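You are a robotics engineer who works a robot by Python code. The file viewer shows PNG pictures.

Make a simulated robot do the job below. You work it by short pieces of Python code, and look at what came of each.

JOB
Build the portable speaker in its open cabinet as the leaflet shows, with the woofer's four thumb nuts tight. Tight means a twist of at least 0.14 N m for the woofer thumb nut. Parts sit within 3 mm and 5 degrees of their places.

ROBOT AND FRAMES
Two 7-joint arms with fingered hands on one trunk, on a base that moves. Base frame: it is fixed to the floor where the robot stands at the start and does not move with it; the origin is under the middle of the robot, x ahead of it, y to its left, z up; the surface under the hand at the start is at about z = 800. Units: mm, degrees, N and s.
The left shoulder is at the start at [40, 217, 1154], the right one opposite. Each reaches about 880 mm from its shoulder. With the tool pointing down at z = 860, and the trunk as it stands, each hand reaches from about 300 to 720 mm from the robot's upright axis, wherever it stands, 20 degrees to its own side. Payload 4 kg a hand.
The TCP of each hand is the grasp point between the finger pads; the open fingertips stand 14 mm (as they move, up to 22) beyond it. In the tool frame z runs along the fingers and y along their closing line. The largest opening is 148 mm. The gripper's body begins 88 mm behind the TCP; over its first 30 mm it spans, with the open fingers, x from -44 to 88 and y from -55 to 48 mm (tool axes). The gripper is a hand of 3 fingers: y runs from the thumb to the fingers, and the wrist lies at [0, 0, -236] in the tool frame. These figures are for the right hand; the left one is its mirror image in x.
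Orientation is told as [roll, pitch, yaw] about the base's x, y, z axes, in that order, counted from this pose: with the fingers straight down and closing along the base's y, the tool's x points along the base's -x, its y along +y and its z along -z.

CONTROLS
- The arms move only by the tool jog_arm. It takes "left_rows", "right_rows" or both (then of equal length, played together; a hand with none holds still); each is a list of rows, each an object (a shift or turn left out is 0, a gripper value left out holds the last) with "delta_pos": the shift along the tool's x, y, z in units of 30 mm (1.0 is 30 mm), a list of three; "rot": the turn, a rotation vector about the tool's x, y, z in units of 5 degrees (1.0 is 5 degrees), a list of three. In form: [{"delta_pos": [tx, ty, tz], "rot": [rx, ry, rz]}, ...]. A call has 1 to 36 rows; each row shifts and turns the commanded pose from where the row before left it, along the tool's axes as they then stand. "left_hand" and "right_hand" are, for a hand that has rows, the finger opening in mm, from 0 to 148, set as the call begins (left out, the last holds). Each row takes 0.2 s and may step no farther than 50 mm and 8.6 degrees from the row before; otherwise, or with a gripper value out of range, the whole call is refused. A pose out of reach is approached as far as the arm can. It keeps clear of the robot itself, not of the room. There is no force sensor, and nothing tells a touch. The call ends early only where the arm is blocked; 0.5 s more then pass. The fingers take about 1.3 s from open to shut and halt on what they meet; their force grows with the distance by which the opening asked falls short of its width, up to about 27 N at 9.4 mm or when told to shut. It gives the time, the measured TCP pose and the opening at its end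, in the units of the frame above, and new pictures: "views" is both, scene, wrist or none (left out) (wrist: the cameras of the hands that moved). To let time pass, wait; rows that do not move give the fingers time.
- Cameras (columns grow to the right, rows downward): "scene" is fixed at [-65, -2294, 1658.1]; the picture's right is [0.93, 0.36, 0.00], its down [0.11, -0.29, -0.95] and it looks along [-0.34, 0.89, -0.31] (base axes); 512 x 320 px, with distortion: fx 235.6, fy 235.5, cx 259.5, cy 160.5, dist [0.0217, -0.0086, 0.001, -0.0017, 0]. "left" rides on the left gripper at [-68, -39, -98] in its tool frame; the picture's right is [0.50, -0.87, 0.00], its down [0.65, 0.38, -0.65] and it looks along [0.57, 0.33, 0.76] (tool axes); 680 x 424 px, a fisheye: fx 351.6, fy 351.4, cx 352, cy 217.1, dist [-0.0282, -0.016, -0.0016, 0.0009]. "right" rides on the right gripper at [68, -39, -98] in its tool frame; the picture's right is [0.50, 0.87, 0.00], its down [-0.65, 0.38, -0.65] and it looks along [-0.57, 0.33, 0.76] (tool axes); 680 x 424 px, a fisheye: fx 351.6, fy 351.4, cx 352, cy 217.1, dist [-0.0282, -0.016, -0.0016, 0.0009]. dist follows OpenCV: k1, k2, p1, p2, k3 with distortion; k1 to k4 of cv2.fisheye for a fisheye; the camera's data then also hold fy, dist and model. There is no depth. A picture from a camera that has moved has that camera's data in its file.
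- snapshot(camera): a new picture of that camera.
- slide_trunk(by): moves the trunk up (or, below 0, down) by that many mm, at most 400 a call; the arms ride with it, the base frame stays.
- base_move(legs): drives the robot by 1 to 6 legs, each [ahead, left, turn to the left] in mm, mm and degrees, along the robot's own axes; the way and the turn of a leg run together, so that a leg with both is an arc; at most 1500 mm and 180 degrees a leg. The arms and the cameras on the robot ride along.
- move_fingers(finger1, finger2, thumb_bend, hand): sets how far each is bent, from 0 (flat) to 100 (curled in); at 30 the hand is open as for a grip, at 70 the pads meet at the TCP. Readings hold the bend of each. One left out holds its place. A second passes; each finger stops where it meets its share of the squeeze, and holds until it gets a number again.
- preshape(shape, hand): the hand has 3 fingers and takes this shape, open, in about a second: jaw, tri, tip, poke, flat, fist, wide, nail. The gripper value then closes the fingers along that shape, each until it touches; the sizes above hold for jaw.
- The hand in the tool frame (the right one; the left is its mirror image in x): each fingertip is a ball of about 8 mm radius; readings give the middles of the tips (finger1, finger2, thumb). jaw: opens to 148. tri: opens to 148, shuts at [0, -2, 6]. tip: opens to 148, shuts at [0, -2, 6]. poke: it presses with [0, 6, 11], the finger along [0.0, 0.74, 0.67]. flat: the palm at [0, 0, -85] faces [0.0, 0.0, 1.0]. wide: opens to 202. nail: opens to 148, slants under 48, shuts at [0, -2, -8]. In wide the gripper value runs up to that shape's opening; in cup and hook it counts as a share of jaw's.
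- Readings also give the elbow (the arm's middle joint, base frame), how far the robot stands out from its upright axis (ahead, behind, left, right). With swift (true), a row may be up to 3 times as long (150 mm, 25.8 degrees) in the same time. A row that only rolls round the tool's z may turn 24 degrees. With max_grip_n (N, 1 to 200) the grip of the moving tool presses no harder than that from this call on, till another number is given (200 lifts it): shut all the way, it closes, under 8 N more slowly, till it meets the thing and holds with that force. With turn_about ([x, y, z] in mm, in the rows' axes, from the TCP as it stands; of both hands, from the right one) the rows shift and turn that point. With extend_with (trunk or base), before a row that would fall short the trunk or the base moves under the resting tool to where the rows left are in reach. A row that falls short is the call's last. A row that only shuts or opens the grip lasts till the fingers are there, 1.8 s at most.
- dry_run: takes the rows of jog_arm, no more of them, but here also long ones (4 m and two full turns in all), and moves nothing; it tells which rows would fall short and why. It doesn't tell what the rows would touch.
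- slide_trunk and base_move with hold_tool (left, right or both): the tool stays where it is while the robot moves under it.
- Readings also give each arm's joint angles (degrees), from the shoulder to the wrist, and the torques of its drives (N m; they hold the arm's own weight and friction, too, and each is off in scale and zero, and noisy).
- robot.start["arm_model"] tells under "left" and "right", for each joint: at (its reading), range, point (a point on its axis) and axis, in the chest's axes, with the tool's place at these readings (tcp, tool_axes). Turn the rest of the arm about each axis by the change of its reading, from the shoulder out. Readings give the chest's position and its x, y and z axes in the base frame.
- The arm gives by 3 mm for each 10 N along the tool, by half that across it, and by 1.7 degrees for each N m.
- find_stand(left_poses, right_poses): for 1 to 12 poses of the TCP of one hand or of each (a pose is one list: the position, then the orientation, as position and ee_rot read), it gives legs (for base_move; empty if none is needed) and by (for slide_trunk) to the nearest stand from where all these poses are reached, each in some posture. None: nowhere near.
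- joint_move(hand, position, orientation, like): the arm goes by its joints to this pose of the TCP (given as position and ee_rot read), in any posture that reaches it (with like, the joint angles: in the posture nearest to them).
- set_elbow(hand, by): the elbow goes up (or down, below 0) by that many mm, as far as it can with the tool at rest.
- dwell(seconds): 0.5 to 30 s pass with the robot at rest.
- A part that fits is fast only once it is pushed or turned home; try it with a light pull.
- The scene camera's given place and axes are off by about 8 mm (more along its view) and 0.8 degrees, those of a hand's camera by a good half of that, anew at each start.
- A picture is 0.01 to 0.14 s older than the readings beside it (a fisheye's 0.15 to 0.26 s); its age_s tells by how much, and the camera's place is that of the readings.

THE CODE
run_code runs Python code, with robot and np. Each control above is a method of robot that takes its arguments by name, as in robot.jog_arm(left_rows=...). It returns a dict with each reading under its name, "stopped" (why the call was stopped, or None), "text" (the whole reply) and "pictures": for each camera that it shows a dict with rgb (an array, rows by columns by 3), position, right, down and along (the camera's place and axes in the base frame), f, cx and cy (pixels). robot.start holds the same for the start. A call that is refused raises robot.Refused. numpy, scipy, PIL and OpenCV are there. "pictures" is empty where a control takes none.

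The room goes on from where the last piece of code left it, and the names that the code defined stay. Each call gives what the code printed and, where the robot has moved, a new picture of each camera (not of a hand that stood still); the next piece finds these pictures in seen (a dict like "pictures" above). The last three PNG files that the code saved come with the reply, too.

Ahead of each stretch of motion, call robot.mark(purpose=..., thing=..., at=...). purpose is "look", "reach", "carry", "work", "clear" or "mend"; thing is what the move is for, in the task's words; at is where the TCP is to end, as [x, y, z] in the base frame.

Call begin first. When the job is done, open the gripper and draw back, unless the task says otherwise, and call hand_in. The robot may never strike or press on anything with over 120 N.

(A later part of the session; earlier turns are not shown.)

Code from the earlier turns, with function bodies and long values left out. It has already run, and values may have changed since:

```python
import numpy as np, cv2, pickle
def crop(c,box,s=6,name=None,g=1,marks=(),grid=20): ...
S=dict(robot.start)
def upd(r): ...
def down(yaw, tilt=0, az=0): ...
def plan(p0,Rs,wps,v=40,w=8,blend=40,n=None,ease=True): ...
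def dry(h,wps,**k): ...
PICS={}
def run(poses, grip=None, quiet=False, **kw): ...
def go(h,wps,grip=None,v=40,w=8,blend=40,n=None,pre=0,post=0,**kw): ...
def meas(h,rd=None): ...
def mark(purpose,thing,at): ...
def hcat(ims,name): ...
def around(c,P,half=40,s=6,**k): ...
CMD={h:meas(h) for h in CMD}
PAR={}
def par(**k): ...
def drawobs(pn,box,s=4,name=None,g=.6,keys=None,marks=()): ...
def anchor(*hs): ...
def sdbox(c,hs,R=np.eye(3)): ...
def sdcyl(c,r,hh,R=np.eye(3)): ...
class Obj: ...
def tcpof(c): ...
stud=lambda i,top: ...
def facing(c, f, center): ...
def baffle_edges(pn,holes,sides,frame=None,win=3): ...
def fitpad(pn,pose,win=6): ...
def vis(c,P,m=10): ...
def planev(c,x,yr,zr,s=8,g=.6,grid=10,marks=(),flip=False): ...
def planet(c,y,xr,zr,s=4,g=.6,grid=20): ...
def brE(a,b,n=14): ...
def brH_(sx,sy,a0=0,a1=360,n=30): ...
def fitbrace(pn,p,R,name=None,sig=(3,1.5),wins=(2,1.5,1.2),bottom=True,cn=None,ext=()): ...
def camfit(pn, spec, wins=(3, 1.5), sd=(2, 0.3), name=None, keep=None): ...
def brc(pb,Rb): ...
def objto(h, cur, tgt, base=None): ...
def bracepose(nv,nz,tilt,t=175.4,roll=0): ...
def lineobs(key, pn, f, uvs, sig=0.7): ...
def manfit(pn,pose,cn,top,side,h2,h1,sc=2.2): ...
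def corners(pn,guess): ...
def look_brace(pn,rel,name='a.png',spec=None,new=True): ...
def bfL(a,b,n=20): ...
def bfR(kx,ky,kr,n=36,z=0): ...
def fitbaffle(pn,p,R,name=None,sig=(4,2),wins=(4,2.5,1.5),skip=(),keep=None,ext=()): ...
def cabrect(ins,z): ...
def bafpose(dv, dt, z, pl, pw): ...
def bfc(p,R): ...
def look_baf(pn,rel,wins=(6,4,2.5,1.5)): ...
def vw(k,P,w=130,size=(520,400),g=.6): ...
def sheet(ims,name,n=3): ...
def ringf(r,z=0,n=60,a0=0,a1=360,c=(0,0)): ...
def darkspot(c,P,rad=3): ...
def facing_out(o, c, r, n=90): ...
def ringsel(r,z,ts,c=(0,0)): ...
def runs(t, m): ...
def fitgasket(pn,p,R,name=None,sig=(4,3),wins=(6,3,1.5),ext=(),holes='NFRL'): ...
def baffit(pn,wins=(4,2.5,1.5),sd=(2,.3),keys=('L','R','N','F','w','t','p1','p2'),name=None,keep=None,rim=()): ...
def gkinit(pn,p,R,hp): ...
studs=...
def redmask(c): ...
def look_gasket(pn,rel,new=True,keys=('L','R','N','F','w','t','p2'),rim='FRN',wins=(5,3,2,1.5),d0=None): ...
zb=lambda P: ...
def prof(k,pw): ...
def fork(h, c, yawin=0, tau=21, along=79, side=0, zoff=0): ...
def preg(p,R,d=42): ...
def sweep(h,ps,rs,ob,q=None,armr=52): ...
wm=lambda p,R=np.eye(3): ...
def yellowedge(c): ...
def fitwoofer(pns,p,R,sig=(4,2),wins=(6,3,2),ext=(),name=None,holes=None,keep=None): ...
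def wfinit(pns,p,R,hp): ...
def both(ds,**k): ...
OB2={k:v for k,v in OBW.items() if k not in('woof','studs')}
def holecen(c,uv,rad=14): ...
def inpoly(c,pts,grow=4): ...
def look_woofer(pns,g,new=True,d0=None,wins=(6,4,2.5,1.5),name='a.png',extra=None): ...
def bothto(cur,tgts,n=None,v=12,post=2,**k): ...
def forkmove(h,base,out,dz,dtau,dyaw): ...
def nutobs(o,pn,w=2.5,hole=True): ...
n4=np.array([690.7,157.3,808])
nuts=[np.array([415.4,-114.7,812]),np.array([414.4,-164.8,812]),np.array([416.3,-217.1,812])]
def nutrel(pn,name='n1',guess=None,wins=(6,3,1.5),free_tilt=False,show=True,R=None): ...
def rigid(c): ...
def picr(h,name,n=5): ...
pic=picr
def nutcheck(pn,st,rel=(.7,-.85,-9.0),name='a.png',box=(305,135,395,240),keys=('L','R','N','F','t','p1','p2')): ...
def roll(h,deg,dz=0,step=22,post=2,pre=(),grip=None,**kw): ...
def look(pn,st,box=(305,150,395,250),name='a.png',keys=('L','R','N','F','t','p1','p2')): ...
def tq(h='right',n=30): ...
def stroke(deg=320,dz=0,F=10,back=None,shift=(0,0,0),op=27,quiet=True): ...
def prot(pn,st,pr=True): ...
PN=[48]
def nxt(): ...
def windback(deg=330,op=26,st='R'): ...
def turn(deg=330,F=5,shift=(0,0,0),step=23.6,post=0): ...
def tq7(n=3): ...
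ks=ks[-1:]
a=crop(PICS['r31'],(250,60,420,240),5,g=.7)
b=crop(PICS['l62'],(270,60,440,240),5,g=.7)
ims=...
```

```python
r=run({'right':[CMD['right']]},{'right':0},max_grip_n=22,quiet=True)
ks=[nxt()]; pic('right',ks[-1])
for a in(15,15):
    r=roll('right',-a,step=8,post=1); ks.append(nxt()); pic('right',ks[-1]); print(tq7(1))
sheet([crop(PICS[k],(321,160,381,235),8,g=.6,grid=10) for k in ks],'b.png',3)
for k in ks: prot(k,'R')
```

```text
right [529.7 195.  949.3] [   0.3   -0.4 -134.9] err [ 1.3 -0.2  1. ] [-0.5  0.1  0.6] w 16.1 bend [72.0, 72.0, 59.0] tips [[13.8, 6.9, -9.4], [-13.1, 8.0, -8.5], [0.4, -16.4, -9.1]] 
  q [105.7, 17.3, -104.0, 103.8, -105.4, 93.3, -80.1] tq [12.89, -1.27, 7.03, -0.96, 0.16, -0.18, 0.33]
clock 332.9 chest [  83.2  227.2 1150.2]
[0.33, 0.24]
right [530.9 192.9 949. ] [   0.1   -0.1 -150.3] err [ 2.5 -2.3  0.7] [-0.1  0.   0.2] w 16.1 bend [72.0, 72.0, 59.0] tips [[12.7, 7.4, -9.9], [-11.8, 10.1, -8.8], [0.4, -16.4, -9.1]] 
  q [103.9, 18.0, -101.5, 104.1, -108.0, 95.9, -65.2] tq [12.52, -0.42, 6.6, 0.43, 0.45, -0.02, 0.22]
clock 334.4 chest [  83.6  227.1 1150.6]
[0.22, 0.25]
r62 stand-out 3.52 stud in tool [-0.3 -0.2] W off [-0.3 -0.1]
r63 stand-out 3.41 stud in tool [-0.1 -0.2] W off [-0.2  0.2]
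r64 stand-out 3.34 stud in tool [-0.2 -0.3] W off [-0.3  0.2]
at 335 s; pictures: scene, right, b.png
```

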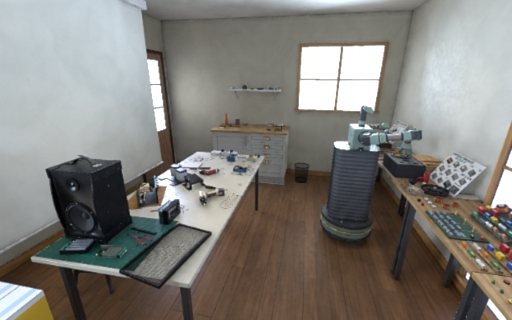

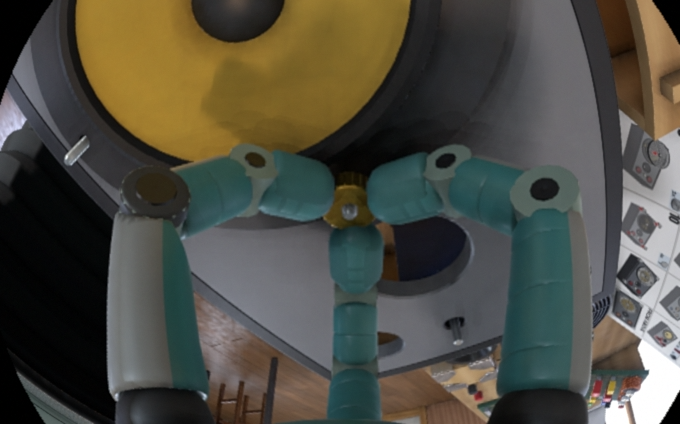

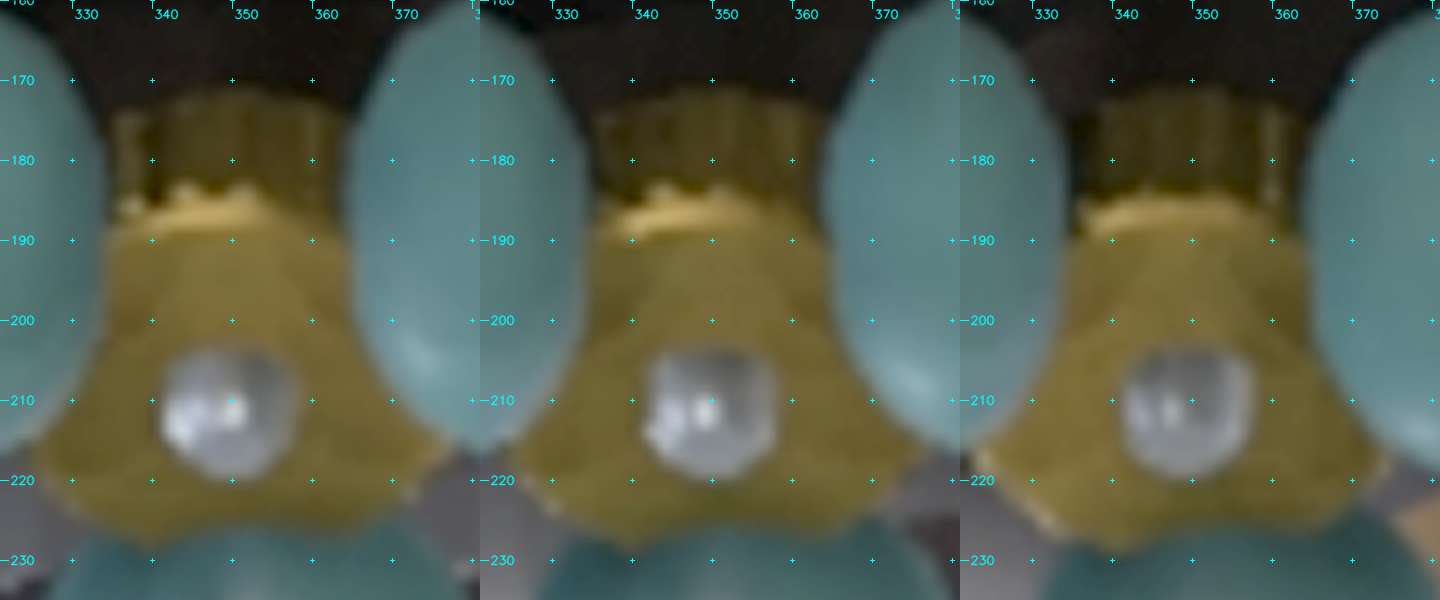

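```python
r=roll('right',-7.5,step=8,post=1); ks=[ks[-1],nxt()]; pic('right',ks[-1])
sheet([crop(PICS[k],(321,160,381,235),10,g=.6,grid=10) for k in ks],'b.png',2)
```

```text
right [530.6 192.9 949.4] [   0.1    0.  -157.4] err [ 2.2 -2.3  1.1] [-0.1 -0.   0.6] w 15.7 bend [72.0, 72.0, 59.0] tips [[12.5, 7.9, -9.6], [-14.0, 5.1, -8.8], [0.6, -15.3, -9.3]] 
  q [103.5, 18.0, -101.0, 104.1, -108.5, 96.5, -58.2] tq [13.09, -0.91, 7.22, -0.29, 0.24, -0.13, 0.2]
clock 335.7 chest [  83.4  227.2 1150.6]
at 336 s; pictures: scene, right, b.png
```

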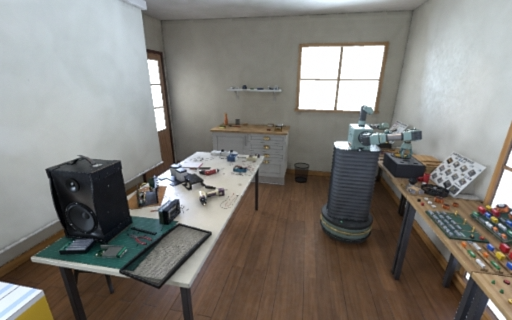

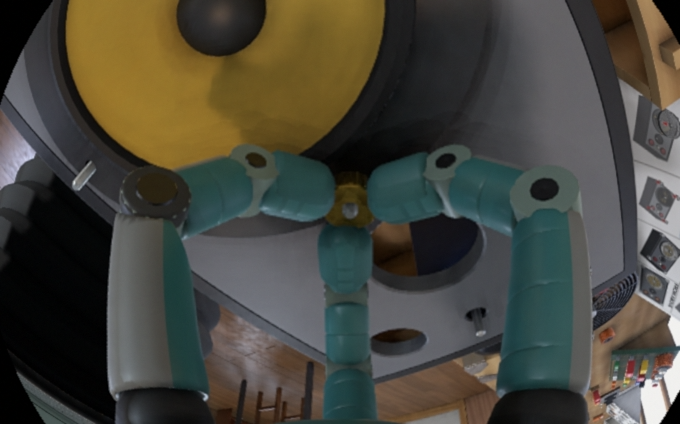

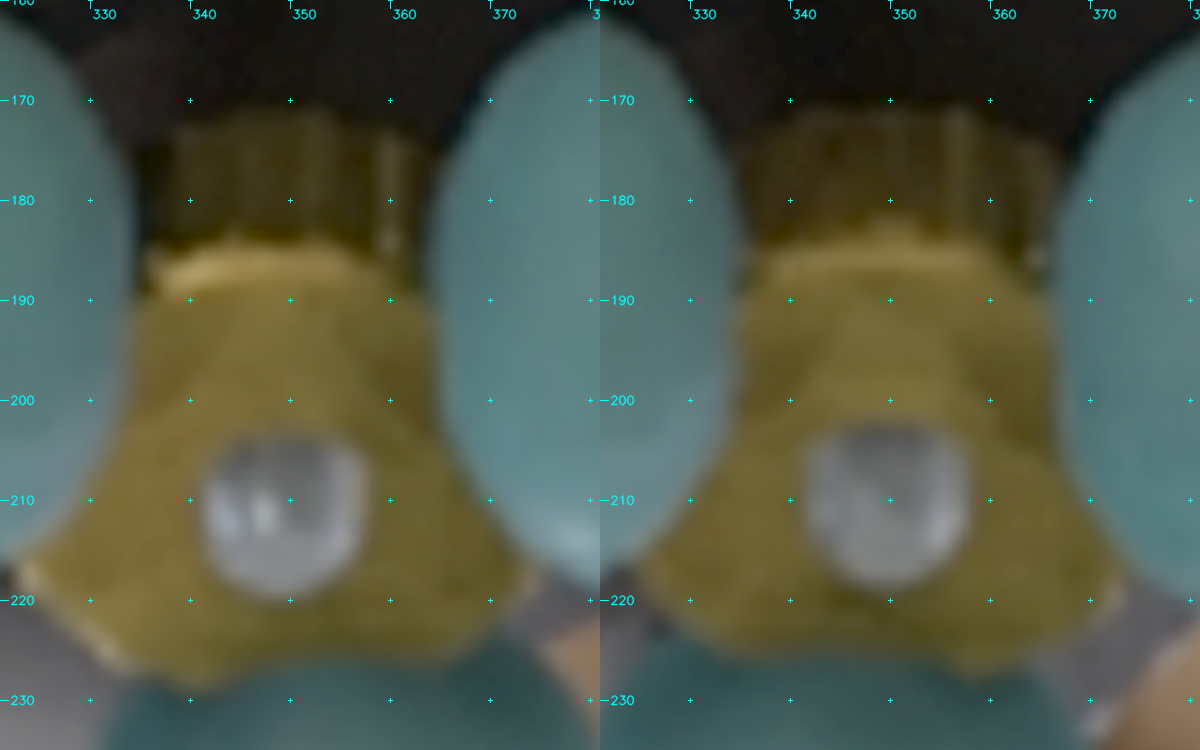

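```python
mark('clear','woofer thumb nut',(520,170,1000))
r=run({'right':[CMD['right']]*2},{'right':30},quiet=True)
anchor('right'); p,R=CMD['right']
mark('reach','woofer thumb nut',(414.4,-164.8,803))
w=[(p+[0,0,45],down(205)),(np.array([430,-100,990]),down(250)),(np.array([414.4,-164.8,890]),down(268)),(np.array([414.4,-164.8,823]),down(268))]
OB3=dict(OB2); OB3['tweeter']=sdcyl([500,-160,830],38,27); OB3['block']=sdbox([460,-300,815],[50,50,15]); OB3['table']=sdbox([680,200,783],[300,900,20])
sweep('right',plan(*CMD['right'],w,v=38,blend=50),(23,23,23),OB3);
r=go('right',w,v=38,blend=50,post=2)
pn=nxt(); c=pic('right',pn)
def nutfix(pn,guess,zt=812.3):
    c=PICS[pn]; o=Obj('n1',guess,np.eye(3),sig=(5,.01)); par(n1_z=(zt,.3))
    for w_ in(9,5,2.5,1.5): nutobs(o,pn,w_); o.fit()
    n=o.pose()[0]; d=(n-c['tcp'][0]); print('nut',n.round(1),'minus tcp',d.round(1)); return d
d=nutfix(pn,[414.4,-164.8,812.3]); drawobs(pn,(300,130,400,230),7,name='a.png',g=.7);
```

```text
right ikerr 0 [(-1.0, 'woof', 'th0'), (5.8, 'table', 'f10'), (9.2, 'gask', 'th0'), (10.2, 'stR', 'f10'), (12.0, 'cab', 'th0')] q end [ 105.5   76.6 -128.2  125.3 -124.3   81.9 -152.2]
right [ 418.4 -163.2  822.7] [  0.   -0.2 -91.9] err [ 4.   1.6 -0.3] [-0.2  0.   0.1] w 29.6 bend [67.0, 67.0, 55.0] tips [[19.9, 10.9, -8.4], [-18.9, 11.0, -8.0], [1.0, -22.3, -8.3]] 
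  q [103.6, 77.0, -125.6, 125.5, -125.0, 83.2, -152.7] tq [5.38, -3.7, 5.94, 1.19, 0.0, -0.15, 0.07]
clock 341.7 chest [  82.7  227.3 1149.7]
nut [ 413.4 -165.2  812.7] minus tcp [-5.1 -1.6 -9.9]
at 342 s; pictures: scene, right, a.png
```

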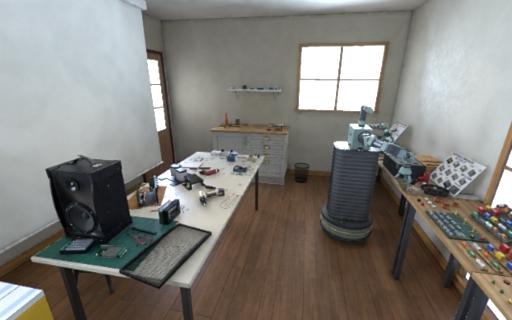

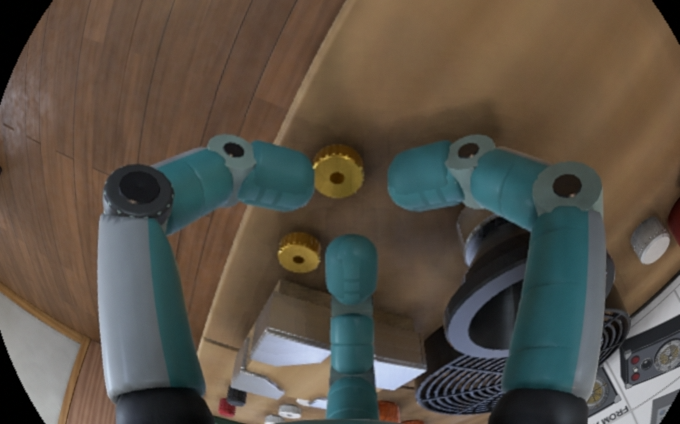

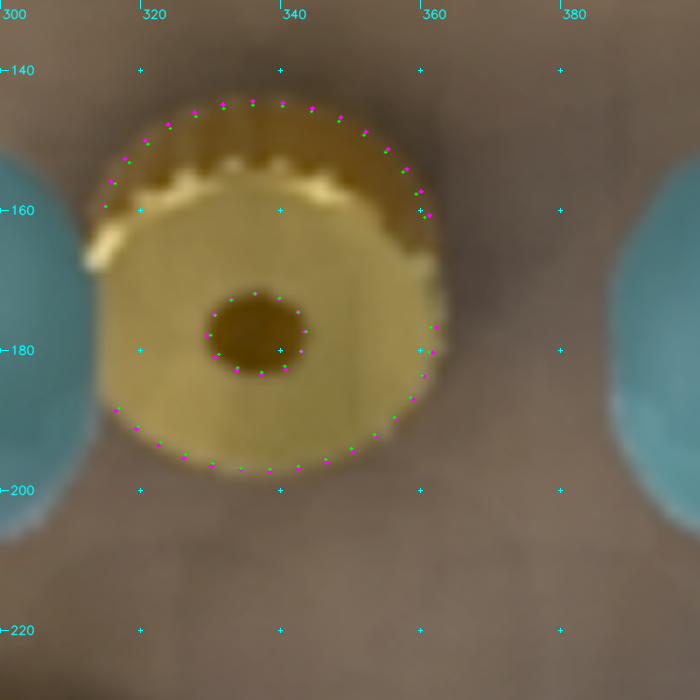

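```python
p,R=CMD['right']
r=go('right',[(p+[-3.3,-1.2,-7],None),(p+[-3.3,-1.2,-20],None)],v=7,post=2)
pn=nxt(); c=pic('right',pn); d=nutfix(pn,[413.4,-165.2,812.3]); drawobs(pn,(300,160,400,260),7,name='a.png',g=.7);
```

```text
right [ 414.  -165.1  803.5] [  0.   -0.2 -91.9] err [2.9 0.9 0.5] [-0.2  0.   0.1] w 29.6 bend [67.0, 67.0, 55.0] tips [[19.9, 10.9, -8.4], [-18.9, 11.0, -8.0], [1.0, -22.3, -8.3]] 
  q [100.5, 76.7, -126.1, 125.1, -126.5, 80.0, -150.7] tq [4.94, -2.71, 5.46, 1.34, -0.06, -0.13, 0.01]
clock 343.2 chest [  82.6  227.2 1149.7]
nut [ 411.7 -166.1  812.6] minus tcp [-2.1 -1.2  9. ]
at 343 s; pictures: scene, right, a.png
```

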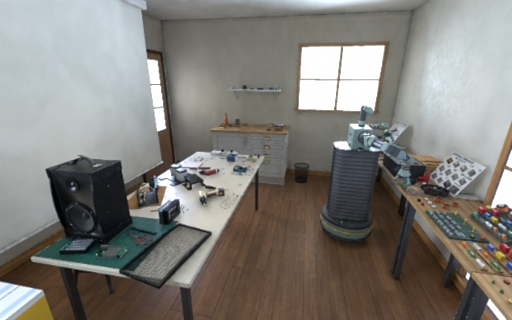

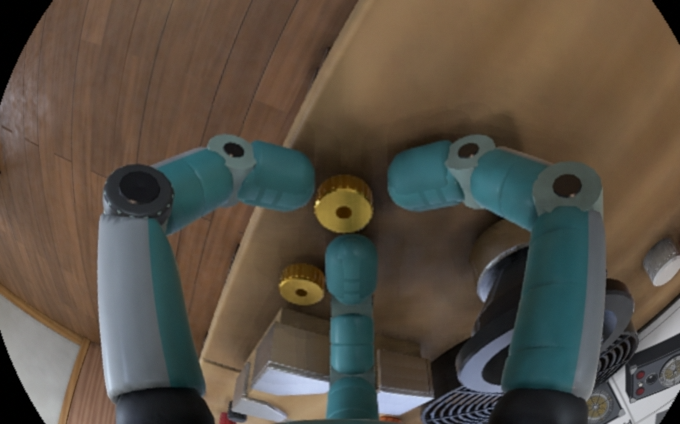

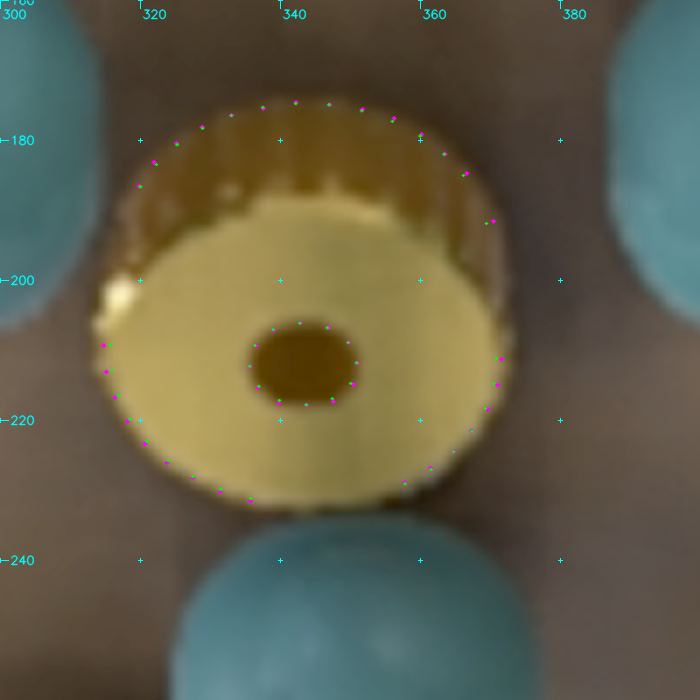

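```python
p,R=CMD['right']
r=run({'right':[(p+[-1,-.6,-1],R)]},quiet=True)
r=run({'right':[CMD['right']]},{'right':0},max_grip_n=5)
mark('carry','woofer thumb nut',(530.6,355.7,952))
p,R=CMD['right']
r=run({'right':[(p+[0,0,z],R) for z in(8,16,24,24)]})
pn=nxt(); c=pic('right',pn); p,R=tcpof(c)
o,rel=nutrel(pn,guess=p+R@[0,0,-8.5],wins=(4,2,1.5)); drawobs(pn,(300,160,400,260),7,name='a.png',g=.7);
```

```text
right [ 412.8 -166.   803.1] [  0.   -0.2 -91.9] err [2.7 0.6 1.1] [-0.2  0.   0.1] w 16.7 bend [71.0, 71.0, 59.0] tips [[14.1, 6.3, -8.9], [-13.4, 7.9, -9.1], [0.2, -16.3, -9.8]] 
  q [100.4, 76.9, -126.2, 125.0, -126.6, 79.9, -150.8] tq [5.11, -2.48, 5.68, 2.1, -0.08, -0.04, -0.03]
clock 345.1 chest [  82.6  227.2 1149.7]
right [ 412.9 -166.3  826.2] [  0.   -0.2 -91.9] err [2.8 0.3 0.2] [-0.2  0.   0.1] w 15.8 bend [72.0, 71.0, 59.0] tips [[12.4, 6.5, -9.1], [-13.8, 7.7, -7.1], [0.1, -15.7, -8.7]] 
  q [103.8, 78.5, -124.8, 126.7, -125.6, 84.8, -153.6] tq [5.94, -2.75, 6.21, 1.9, 0.01, -0.02, -0.03]
clock 346.3 chest [  82.5  227.2 1149.7]
nut W [ 411.8 -165.9  837.5] [-0.  0.  0.] tool [  0.6  -0.5 -11.4]
at 346 s; pictures: scene, right, a.png
```

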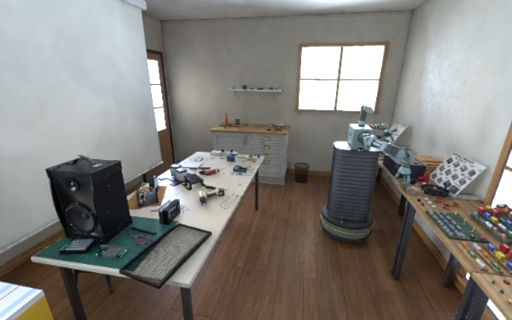

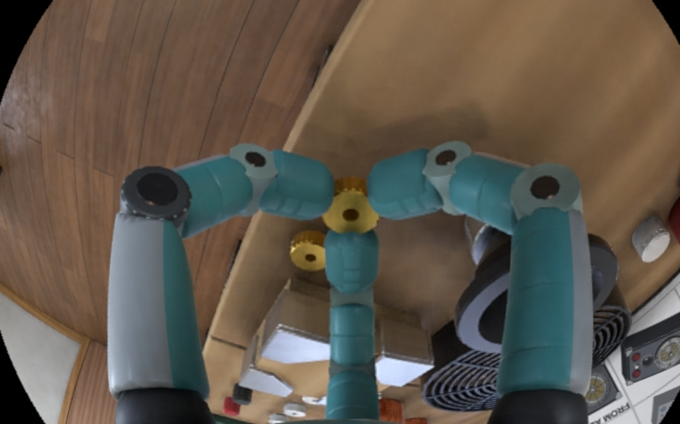

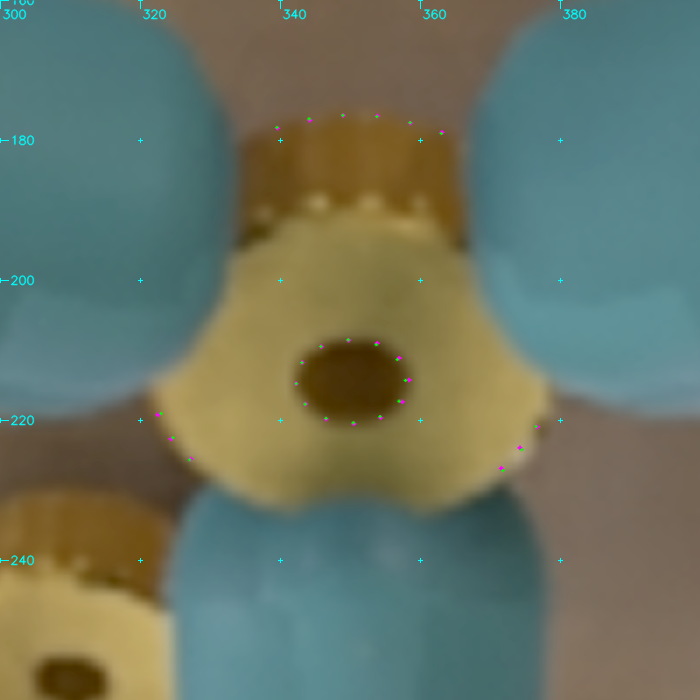

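```python
anchor('right')
w=[(np.array([425,-130,985]),down(272)),(np.array([525,330,1003]),down(303)),(np.array([530.0,355.7,971]),down(308))]
dry('right',w); sweep('right',plan(*CMD['right'],w,v=40,blend=60),(17,17,17),OB3);
r=go('right',w,v=40,blend=60,post=2)
pn=nxt(); nutcheck(pn,'L',rel=(.2,-.3,-10.9),box=(305,135,395,240),keys=('L','R','N','F','t','p1','p2'));
```

```text
19 rows: every row is in reach
right fingertips at the last pose, as now bent (base frame): [[458.0, 452.0, 982.0], [479.0, 435.0, 981.0], [453.0, 427.0, 981.0]]
right ikerr 0 [(7.0, 'stL', 'f20'), (8.7, 'woof', 'f20'), (18.9, 'gask', 'f20'), (21.7, 'cab', 'f10'), (22.2, 'table', 'f10')] q end [ 105.8   -7.9 -101.6   77.3 -100.6   96.6 -165.5]
right [529.6 355.7 972. ] [  0.1   0.1 -52.2] err [-0.4 -0.   1. ] [ 0.1 -0.  -0.2] w 15.7 bend [72.0, 71.0, 59.0] tips [[12.7, 7.6, -7.4], [-13.7, 6.7, -8.5], [0.1, -15.7, -8.7]] 
  q [106.9, -6.9, -101.6, 80.1, -99.9, 95.5, -163.3] tq [14.28, 2.61, 6.22, -1.12, -0.06, -0.09, -0.04]
clock 351.7 chest [  83.1  230.5 1149.4]

r69 [ 0.02  0.31 -0.39  0.04 -0.01  0.07]; 
rms 0.34 bad: []
tcp [529.31 355.28 971.74] [  0.2   0.1 -52.1] | nut size-based [ -1.82  -0.44 983.06] tool [  0.3  -0.3 -11.3] | held [ -1.48  -0.58 982.64]
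at 352 s; pictures: scene, right, a.png
```

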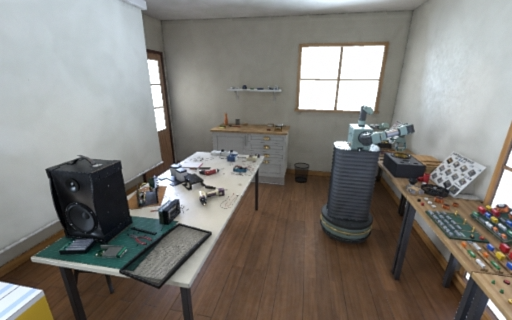

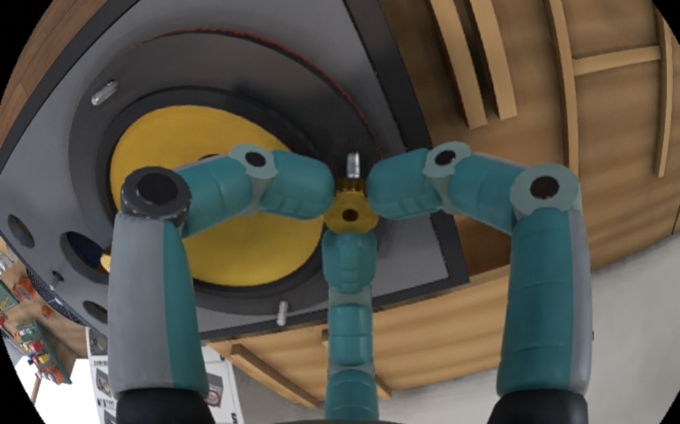

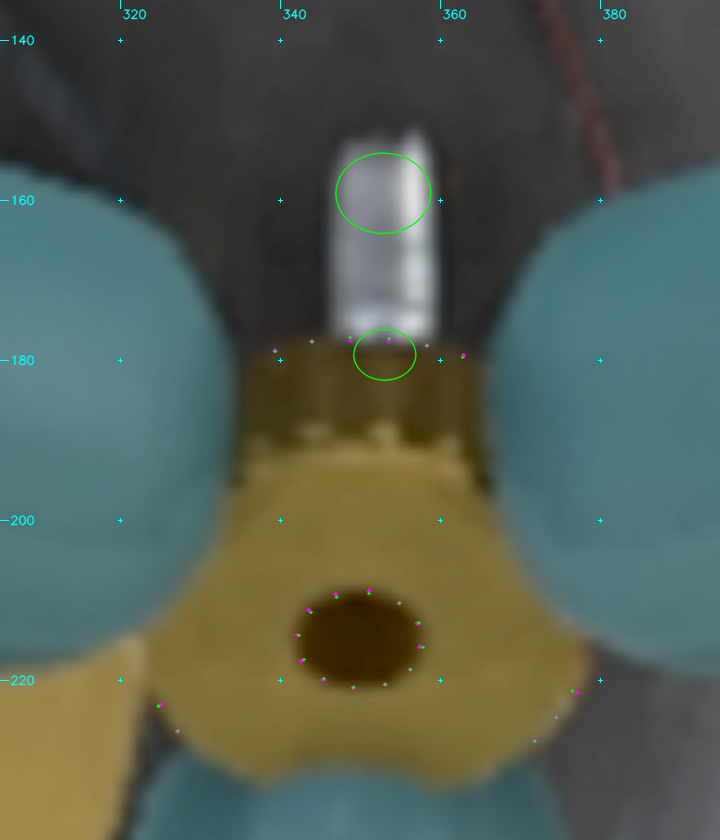

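```python
p,R=CMD['right']
r=go('right',[(p+[.8,.6,-10],None)],v=6,post=2)
pn=nxt(); nutcheck(pn,'L',rel=(.2,-.3,-10.9),box=(305,135,395,240));
cl=pic('left','l66'); around(cl,studs['L']+[0,0,25],45,9,g=.7,name='b.png');
```

```text
right [531.  355.8 962.6] [  0.1   0.  -52.2] err [ 0.2 -0.5  1.6] [ 0.1 -0.1 -0.2] w 15.7 bend [71.0, 71.0, 59.0] tips [[12.7, 7.6, -7.4], [-13.4, 7.9, -9.3], [0.1, -15.7, -8.7]] 
  q [106.0, -7.1, -102.1, 79.9, -100.4, 94.7, -163.0] tq [13.67, 2.25, 6.13, -1.05, -0.05, -0.18, 0.0]
clock 353.0 chest [  83.1  230.5 1149.4]

r70 [ 0.19 -0.28  0.78  0.03 -0.03  0.08]; 
rms 0.36 bad: []
tcp [530.49 355.18 963.18] [  0.2   0.  -52.2] | nut size-based [ -0.69  -0.45 974.55] tool [  0.4  -0.3 -11.4] | held [ -0.32  -0.61 974.08]
at 353 s; pictures: scene, right, a.png, b.png
```

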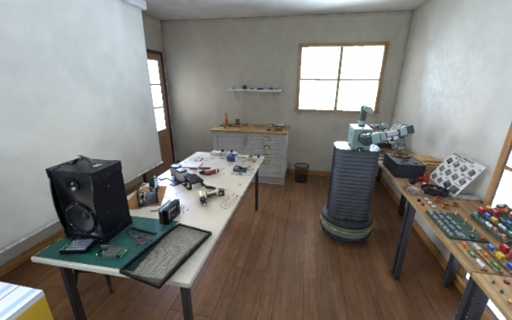

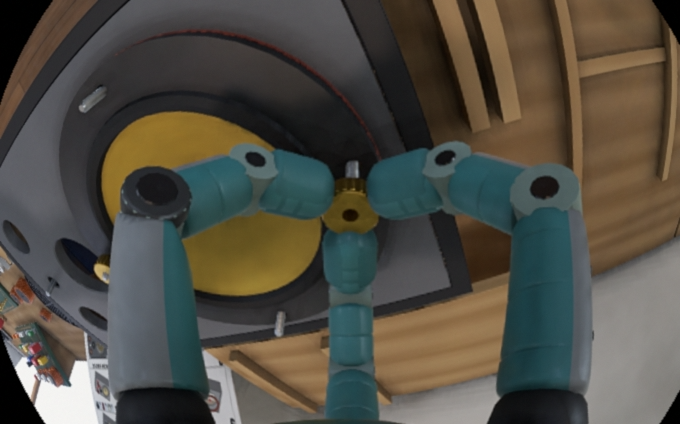

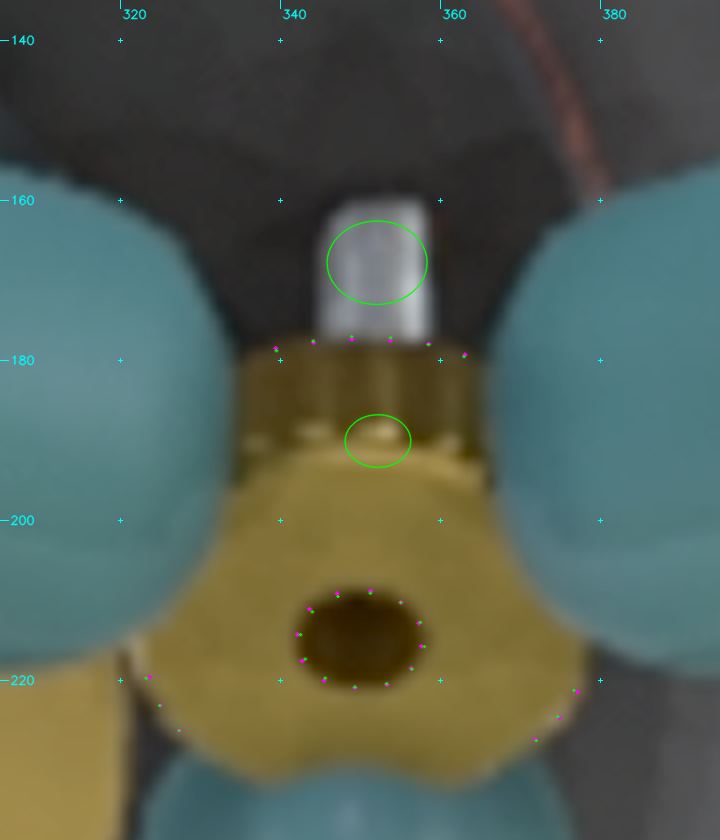

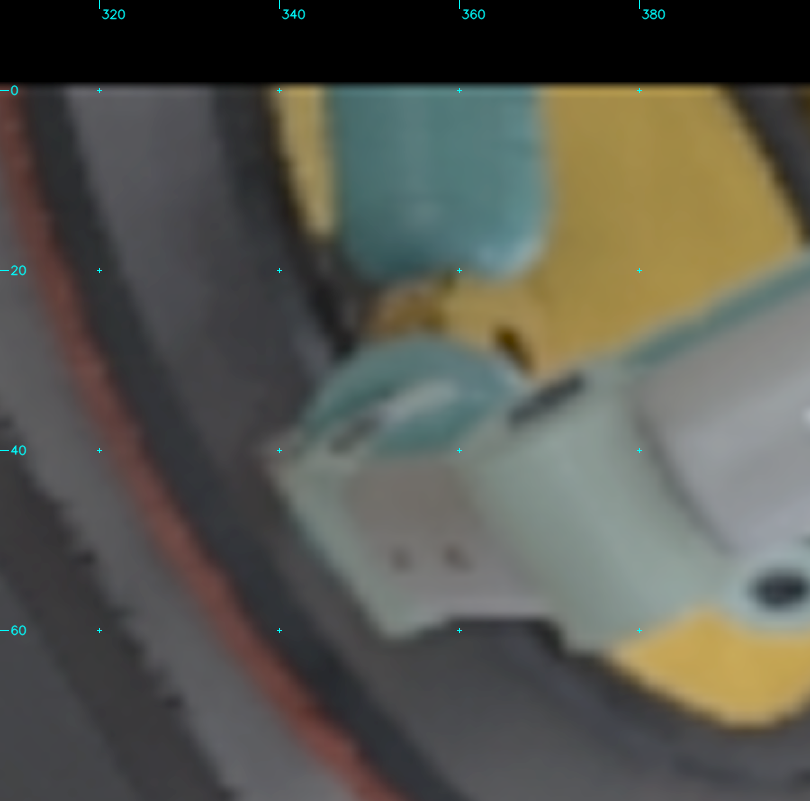

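```python
ims=[]
for i,(dx,n) in enumerate((([0,.6,-8],4),([0,0,-4],2))):
    p,R=CMD['right']; dx=np.array(dx,float)
    r=run({'right':[(p+np.r_[dx[:2],dx[2]*(k+1)/n],R) for k in range(n)]+[(p+dx,R)]*2})
    pn=nxt(); ims.append(nutcheck(pn,'L',rel=(.2,-.3,-10.9),box=(310,150,390,240),name=None))
hcat(ims,'a.png')
```

```text
right [530.  357.1 955.7] [  0.1   0.  -52.2] err [-0.8  0.2  2.7] [ 0.1 -0.1 -0.2] w 15.3 bend [72.0, 72.0, 59.0] tips [[14.0, 6.9, -9.7], [-13.7, 7.4, -10.0], [0.3, -14.3, -8.2]] 
  q [105.3, -7.2, -102.4, 80.1, -100.8, 94.1, -162.4] tq [13.73, 2.32, 5.83, -0.77, -0.11, -0.13, -0.05]
clock 354.4 chest [  83.1  230.5 1149.4]

r71 [ 0.52 -0.47  1.    0.04 -0.    0.07]; 
rms 0.36 bad: []
tcp [530.62 356.01 956.21] [  0.2   0.  -52.1] | nut size-based [ -1.     0.4  966.68] tool [  0.7  -0.7 -10.5] | held [ -1.33   0.54 967.11]
right [530.  357.1 951.9] [  0.3   0.  -52.1] err [-0.8  0.2  2.9] [ 0.2 -0.2 -0.1] w 15.1 bend [72.0, 72.0, 59.0] tips [[13.0, 7.0, -8.1], [-13.7, 7.4, -10.0], [0.3, -14.3, -8.2]] 
  q [104.9, -7.1, -102.7, 80.2, -101.0, 93.7, -162.2] tq [13.91, 3.48, 5.09, -1.44, -0.35, 0.12, -0.09]
clock 355.2 chest [  82.7  230.9 1149.4]

r72 [ 0.36 -1.02  0.25  0.04  0.03  0.09]; 
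rms 0.34 bad: []
tcp [530.36 355.64 951.86] [  0.2   0.  -52.1] | nut size-based [  0.37  -0.2  960.14] tool [-0.5  0.5 -8.3] | held [ -1.66   0.65 962.76]
at 355 s; pictures: scene, right, a.png
```

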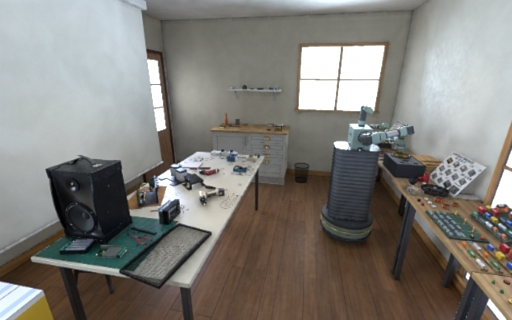

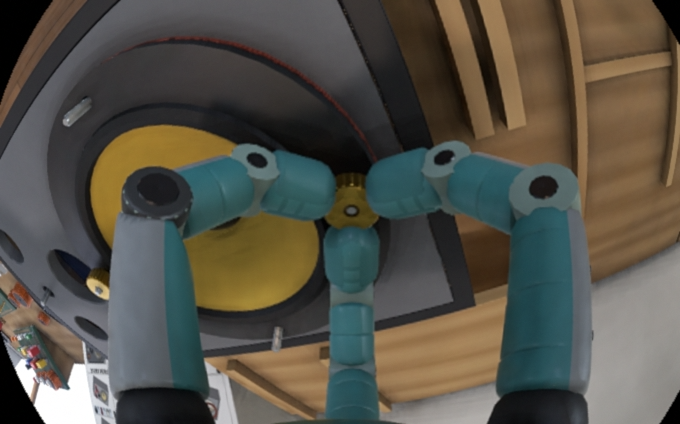

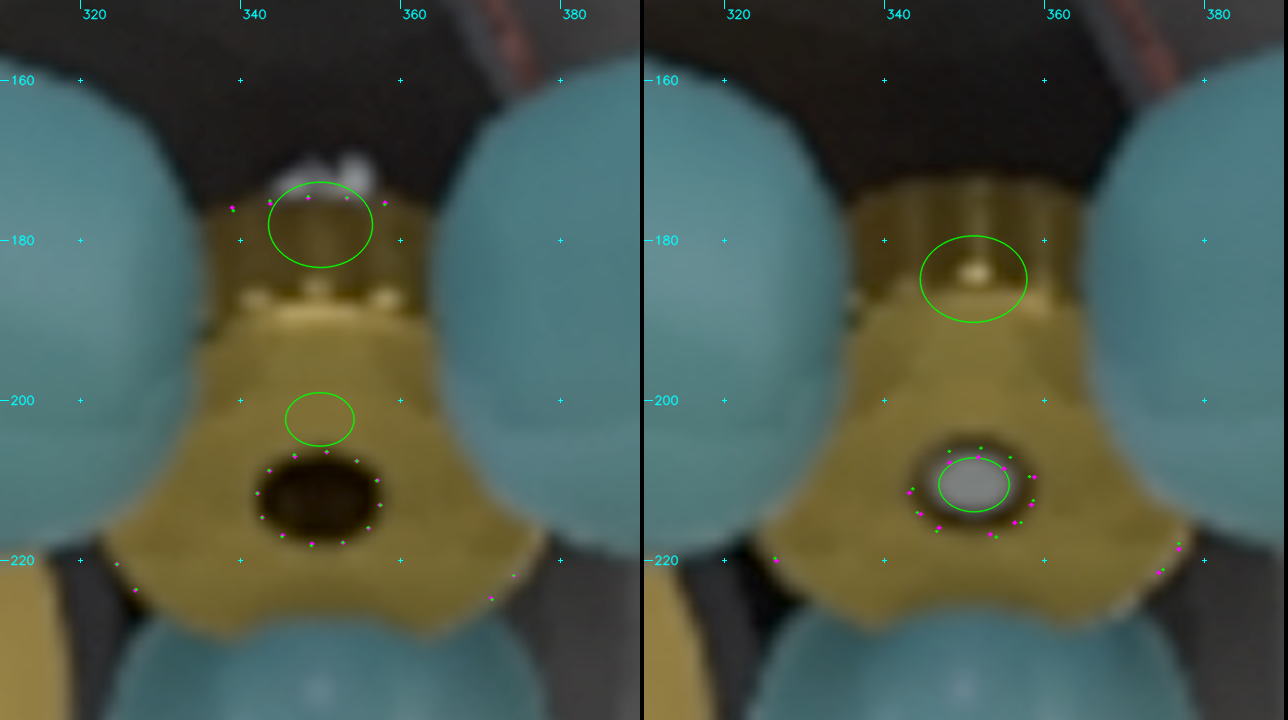

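```python
mark('work','woofer thumb nut',(530.6,355.7,949))
p,R=CMD['right']
r=roll('right',-330,step=23.6,pre=[(p+[0,-.5,.8],R)],post=0)
o=windback(st='L')
turn(F=6); o=windback(st='L')
crop(PICS['r%d'%(PN[0]-1)],(305,150,395,250),8,name='a.png',g=.6); print(CMD['right'][0],meas('right')[0])
```

```text
right [530.1 357.4 951.8] [  0.1  -0.1 -22.5] err [-0.7  1.   2. ] [ 0.1 -0.1 -0.5] w 14.8 bend [71.0, 72.0, 59.0] tips [[13.8, 6.0, -8.3], [-11.3, 8.5, -9.2], [0.3, -14.3, -8.2]] 
  q [85.3, -7.6, -75.7, 79.7, -144.8, 130.2, 150.9] tq [14.46, 0.73, 6.03, 0.45, -0.99, -0.4, 0.0]
clock 358.9 chest [  82.5  229.9 1149. ]
r73 stand-out 1.03 stud in tool [-0.2  0.4] W off [0.4 0. ]
  w 16.4 16.9 tips [[13.0, 8.0, -9.2], [-12.9, 7.7, -8.8], [0.1, -16.0, -8.9]] tq [12.91, -1.22, 6.1, 1.91, 0.14, 0.4, 0.03] tcp [529.7 357.7 951.7] 368.2
r74 stand-out 1.70 stud in tool [0.1 0.3] W off [0.2 0.2]
[530.8 356.4 949.8] [530.58461094 356.50758846 953.7       ]
at 373 s; pictures: scene, right, a.png
```

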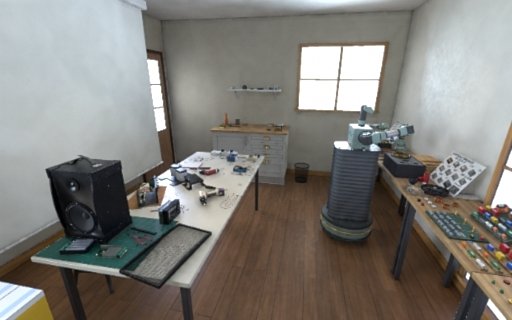

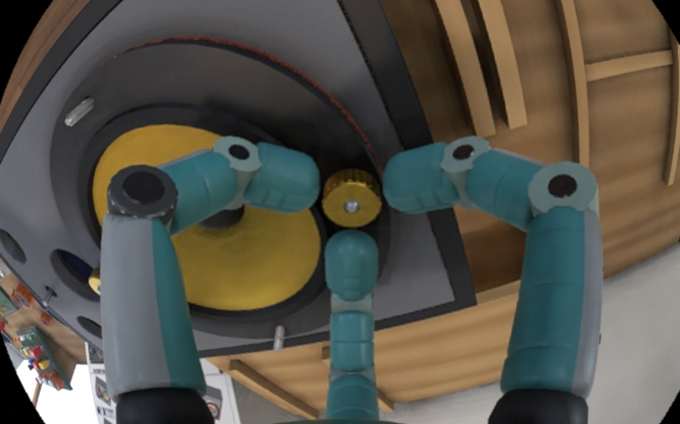

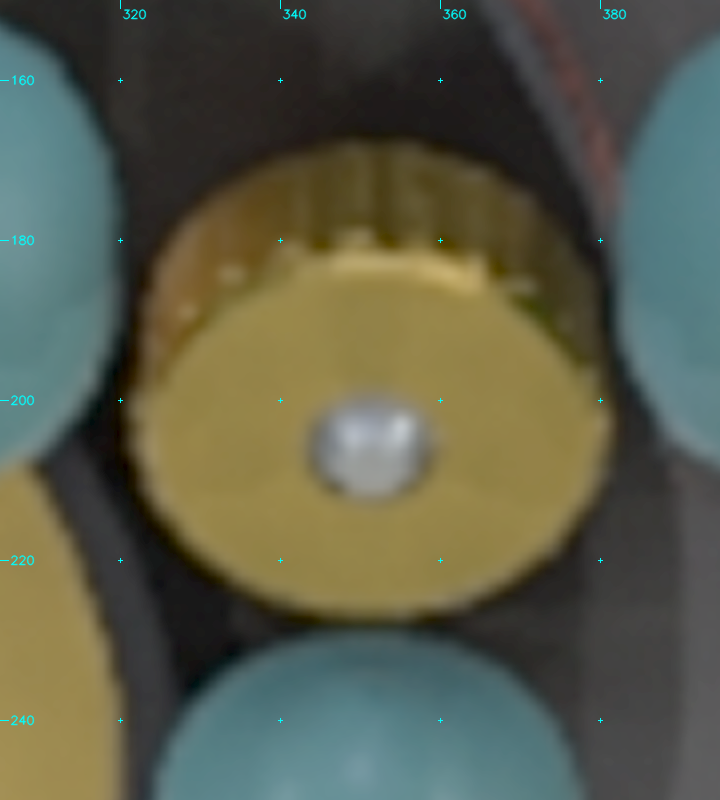

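```python
turn(F=6,shift=(0,0,-2)); o=windback(st='L'); print(meas('right')[0])
turn(F=6,shift=(0,0,-.7)); o=windback(st='L')
crop(PICS['r%d'%(PN[0]-1)],(305,150,395,250),8,name='a.png',g=.6); print(CMD['right'][0],meas('right')[0])
```

```text
w 16.6 16.3 tips [[14.0, 8.0, -9.7], [-12.9, 7.9, -8.3], [-0.5, -14.6, -9.4]] tq [14.36, 0.26, 6.15, 1.18, -0.23, 0.44, 0.03] tcp [530.9 355.9 950.6] 377.6
r75 stand-out 2.23 stud in tool [1.  0.9] W off [0.1 1.3]
[529.77475231 354.71758036 949.3       ]
  w 16.8 16.1 tips [[15.1, 6.6, -9.5], [-12.6, 6.9, -8.8], [-0.3, -16.2, -8.9]] tq [14.76, 1.09, 6.57, 1.96, -0.15, 0.19, 0.02] tcp [530.6 355.8 949.2] 387.1
r76 stand-out 2.96 stud in tool [ 1.3 -0.1] W off [-0.9  0.9]
[530.8 356.4 947.1] [530.74699476 355.66876101 948.7       ]
at 392 s; pictures: scene, right, a.png
```

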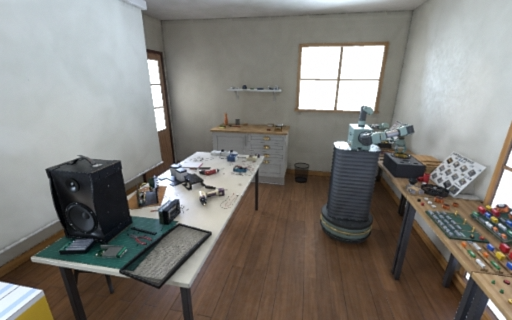

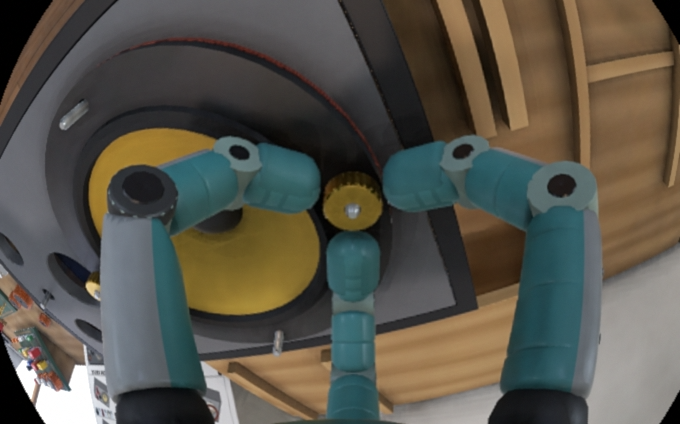

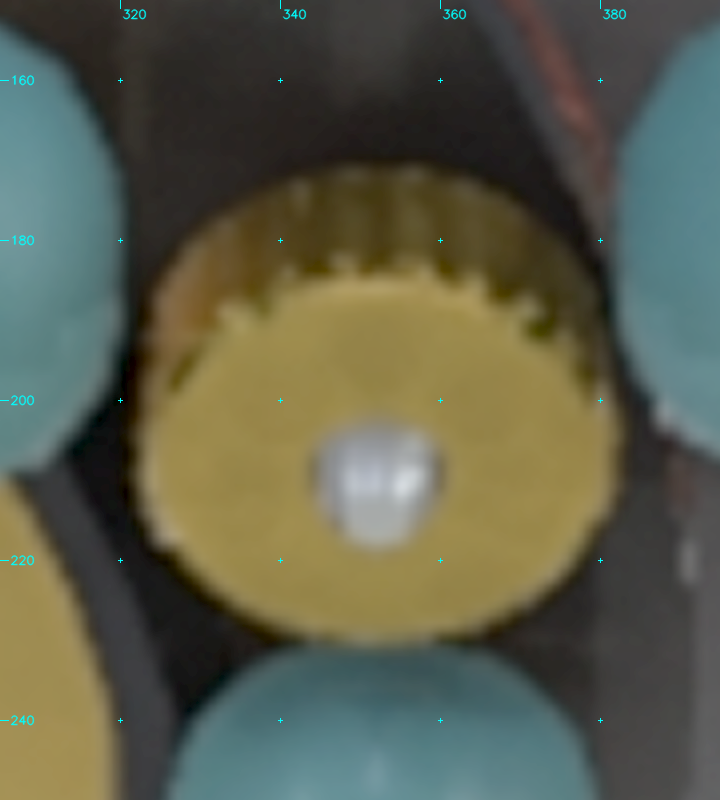

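```python
def tighten(steps,F=20,close=True):
    if close: r=run({'right':[CMD['right']]},{'right':0},max_grip_n=F,quiet=True)
    ks=[]
    for a in steps:
        r=roll('right',-a,step=(20 if a>60 else 8),post=1,quiet=True); ks.append(nxt()); pic('right',ks[-1])
        print(a,'tq7',S['right_joint torques'][6],'w',S['right_grip_width'],S['right_fingertips'],meas('right')[0].round(1),'q1',S['right_joint torques'][0])
    sheet([crop(PICS[k],(326,165,376,230),7,g=.6,grid=10) for k in ks[-4:]],'b.png',4); return ks
ks=tighten([112.5,37.5,37.5,37.5])
```

```text
112.5 tq7 -0.01 w 15.5 [[12.3, 7.8, -8.3], [-12.7, 6.8, -8.8], [0.4, -16.0, -9.8]] [530.1 355.7 948.7] q1 15.9
37.5 tq7 0.09 w 15.0 [[13.2, 7.7, -7.6], [-13.2, 7.0, -8.7], [-0.6, -15.1, -9.5]] [529.8 356.  948.7] q1 14.45
37.5 tq7 0.03 w 15.1 [[14.4, 7.5, -8.2], [-11.5, 8.6, -9.0], [-0.6, -15.1, -9.5]] [530.7 357.3 949.7] q1 14.63
37.5 tq7 0.17 w 15.0 [[14.4, 7.5, -8.2], [-11.5, 8.6, -9.0], [-0.6, -15.1, -9.5]] [531.6 355.9 949.4] q1 14.97
at 400 s; pictures: scene, right, b.png
```

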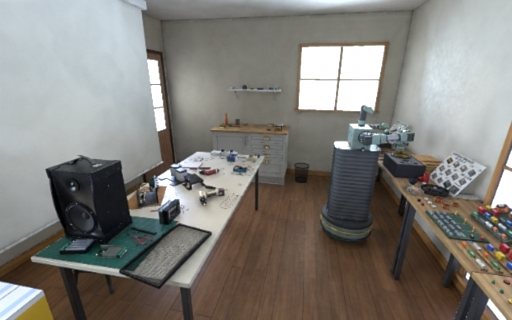

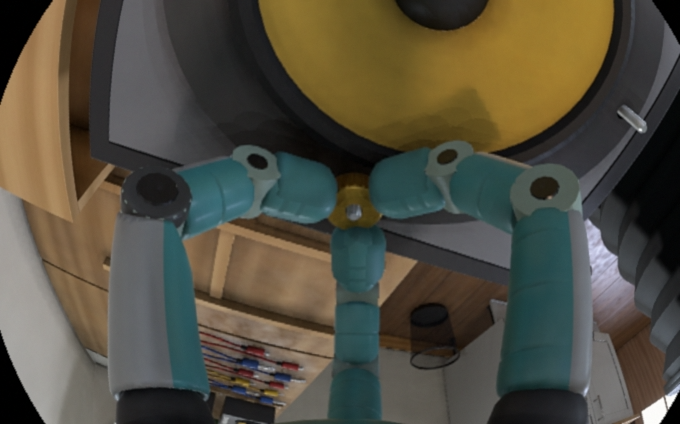

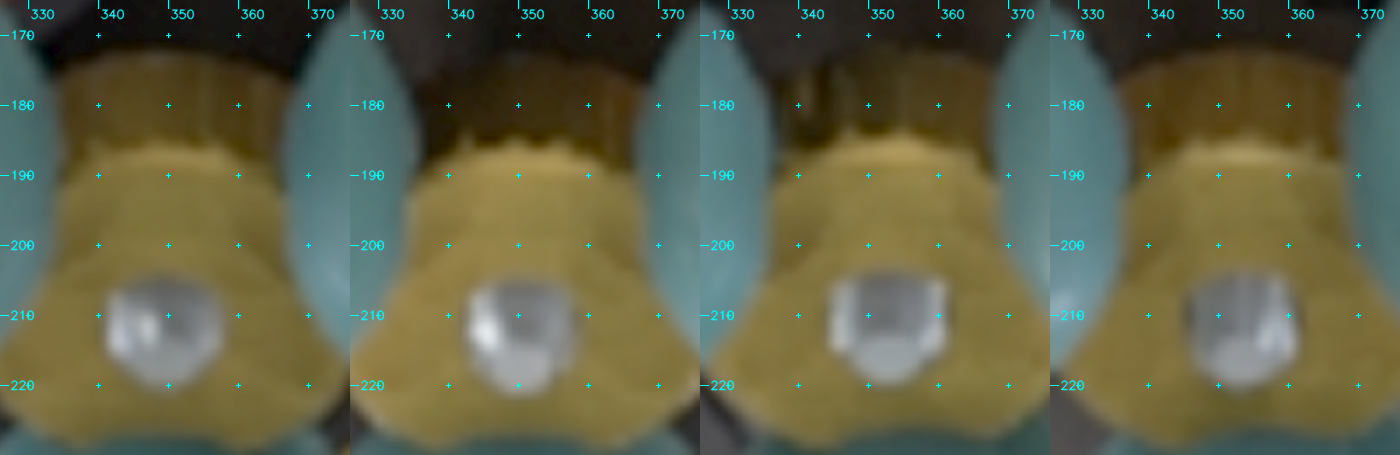

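```python
ks=tighten([22.5,22.5,22.5],close=False); print(tq7(1))
```

```text
22.5 tq7 0.08 w 14.5 [[12.7, 7.5, -8.0], [-12.3, 11.1, -7.9], [-0.6, -15.1, -9.5]] [532.5 356.2 950.1] q1 14.77
22.5 tq7 0.15 w 14.5 [[12.7, 7.5, -8.0], [-11.3, 10.2, -7.9], [0.3, -14.6, -10.4]] [532.  356.  950.1] q1 14.57
22.5 tq7 0.3 w 14.5 [[13.0, 8.3, -9.3], [-11.7, 9.5, -7.9], [0.0, -14.8, -9.3]] [531.1 355.7 950.7] q1 13.37
[0.3, 0.2]
at 404 s; pictures: scene, right, b.png
```

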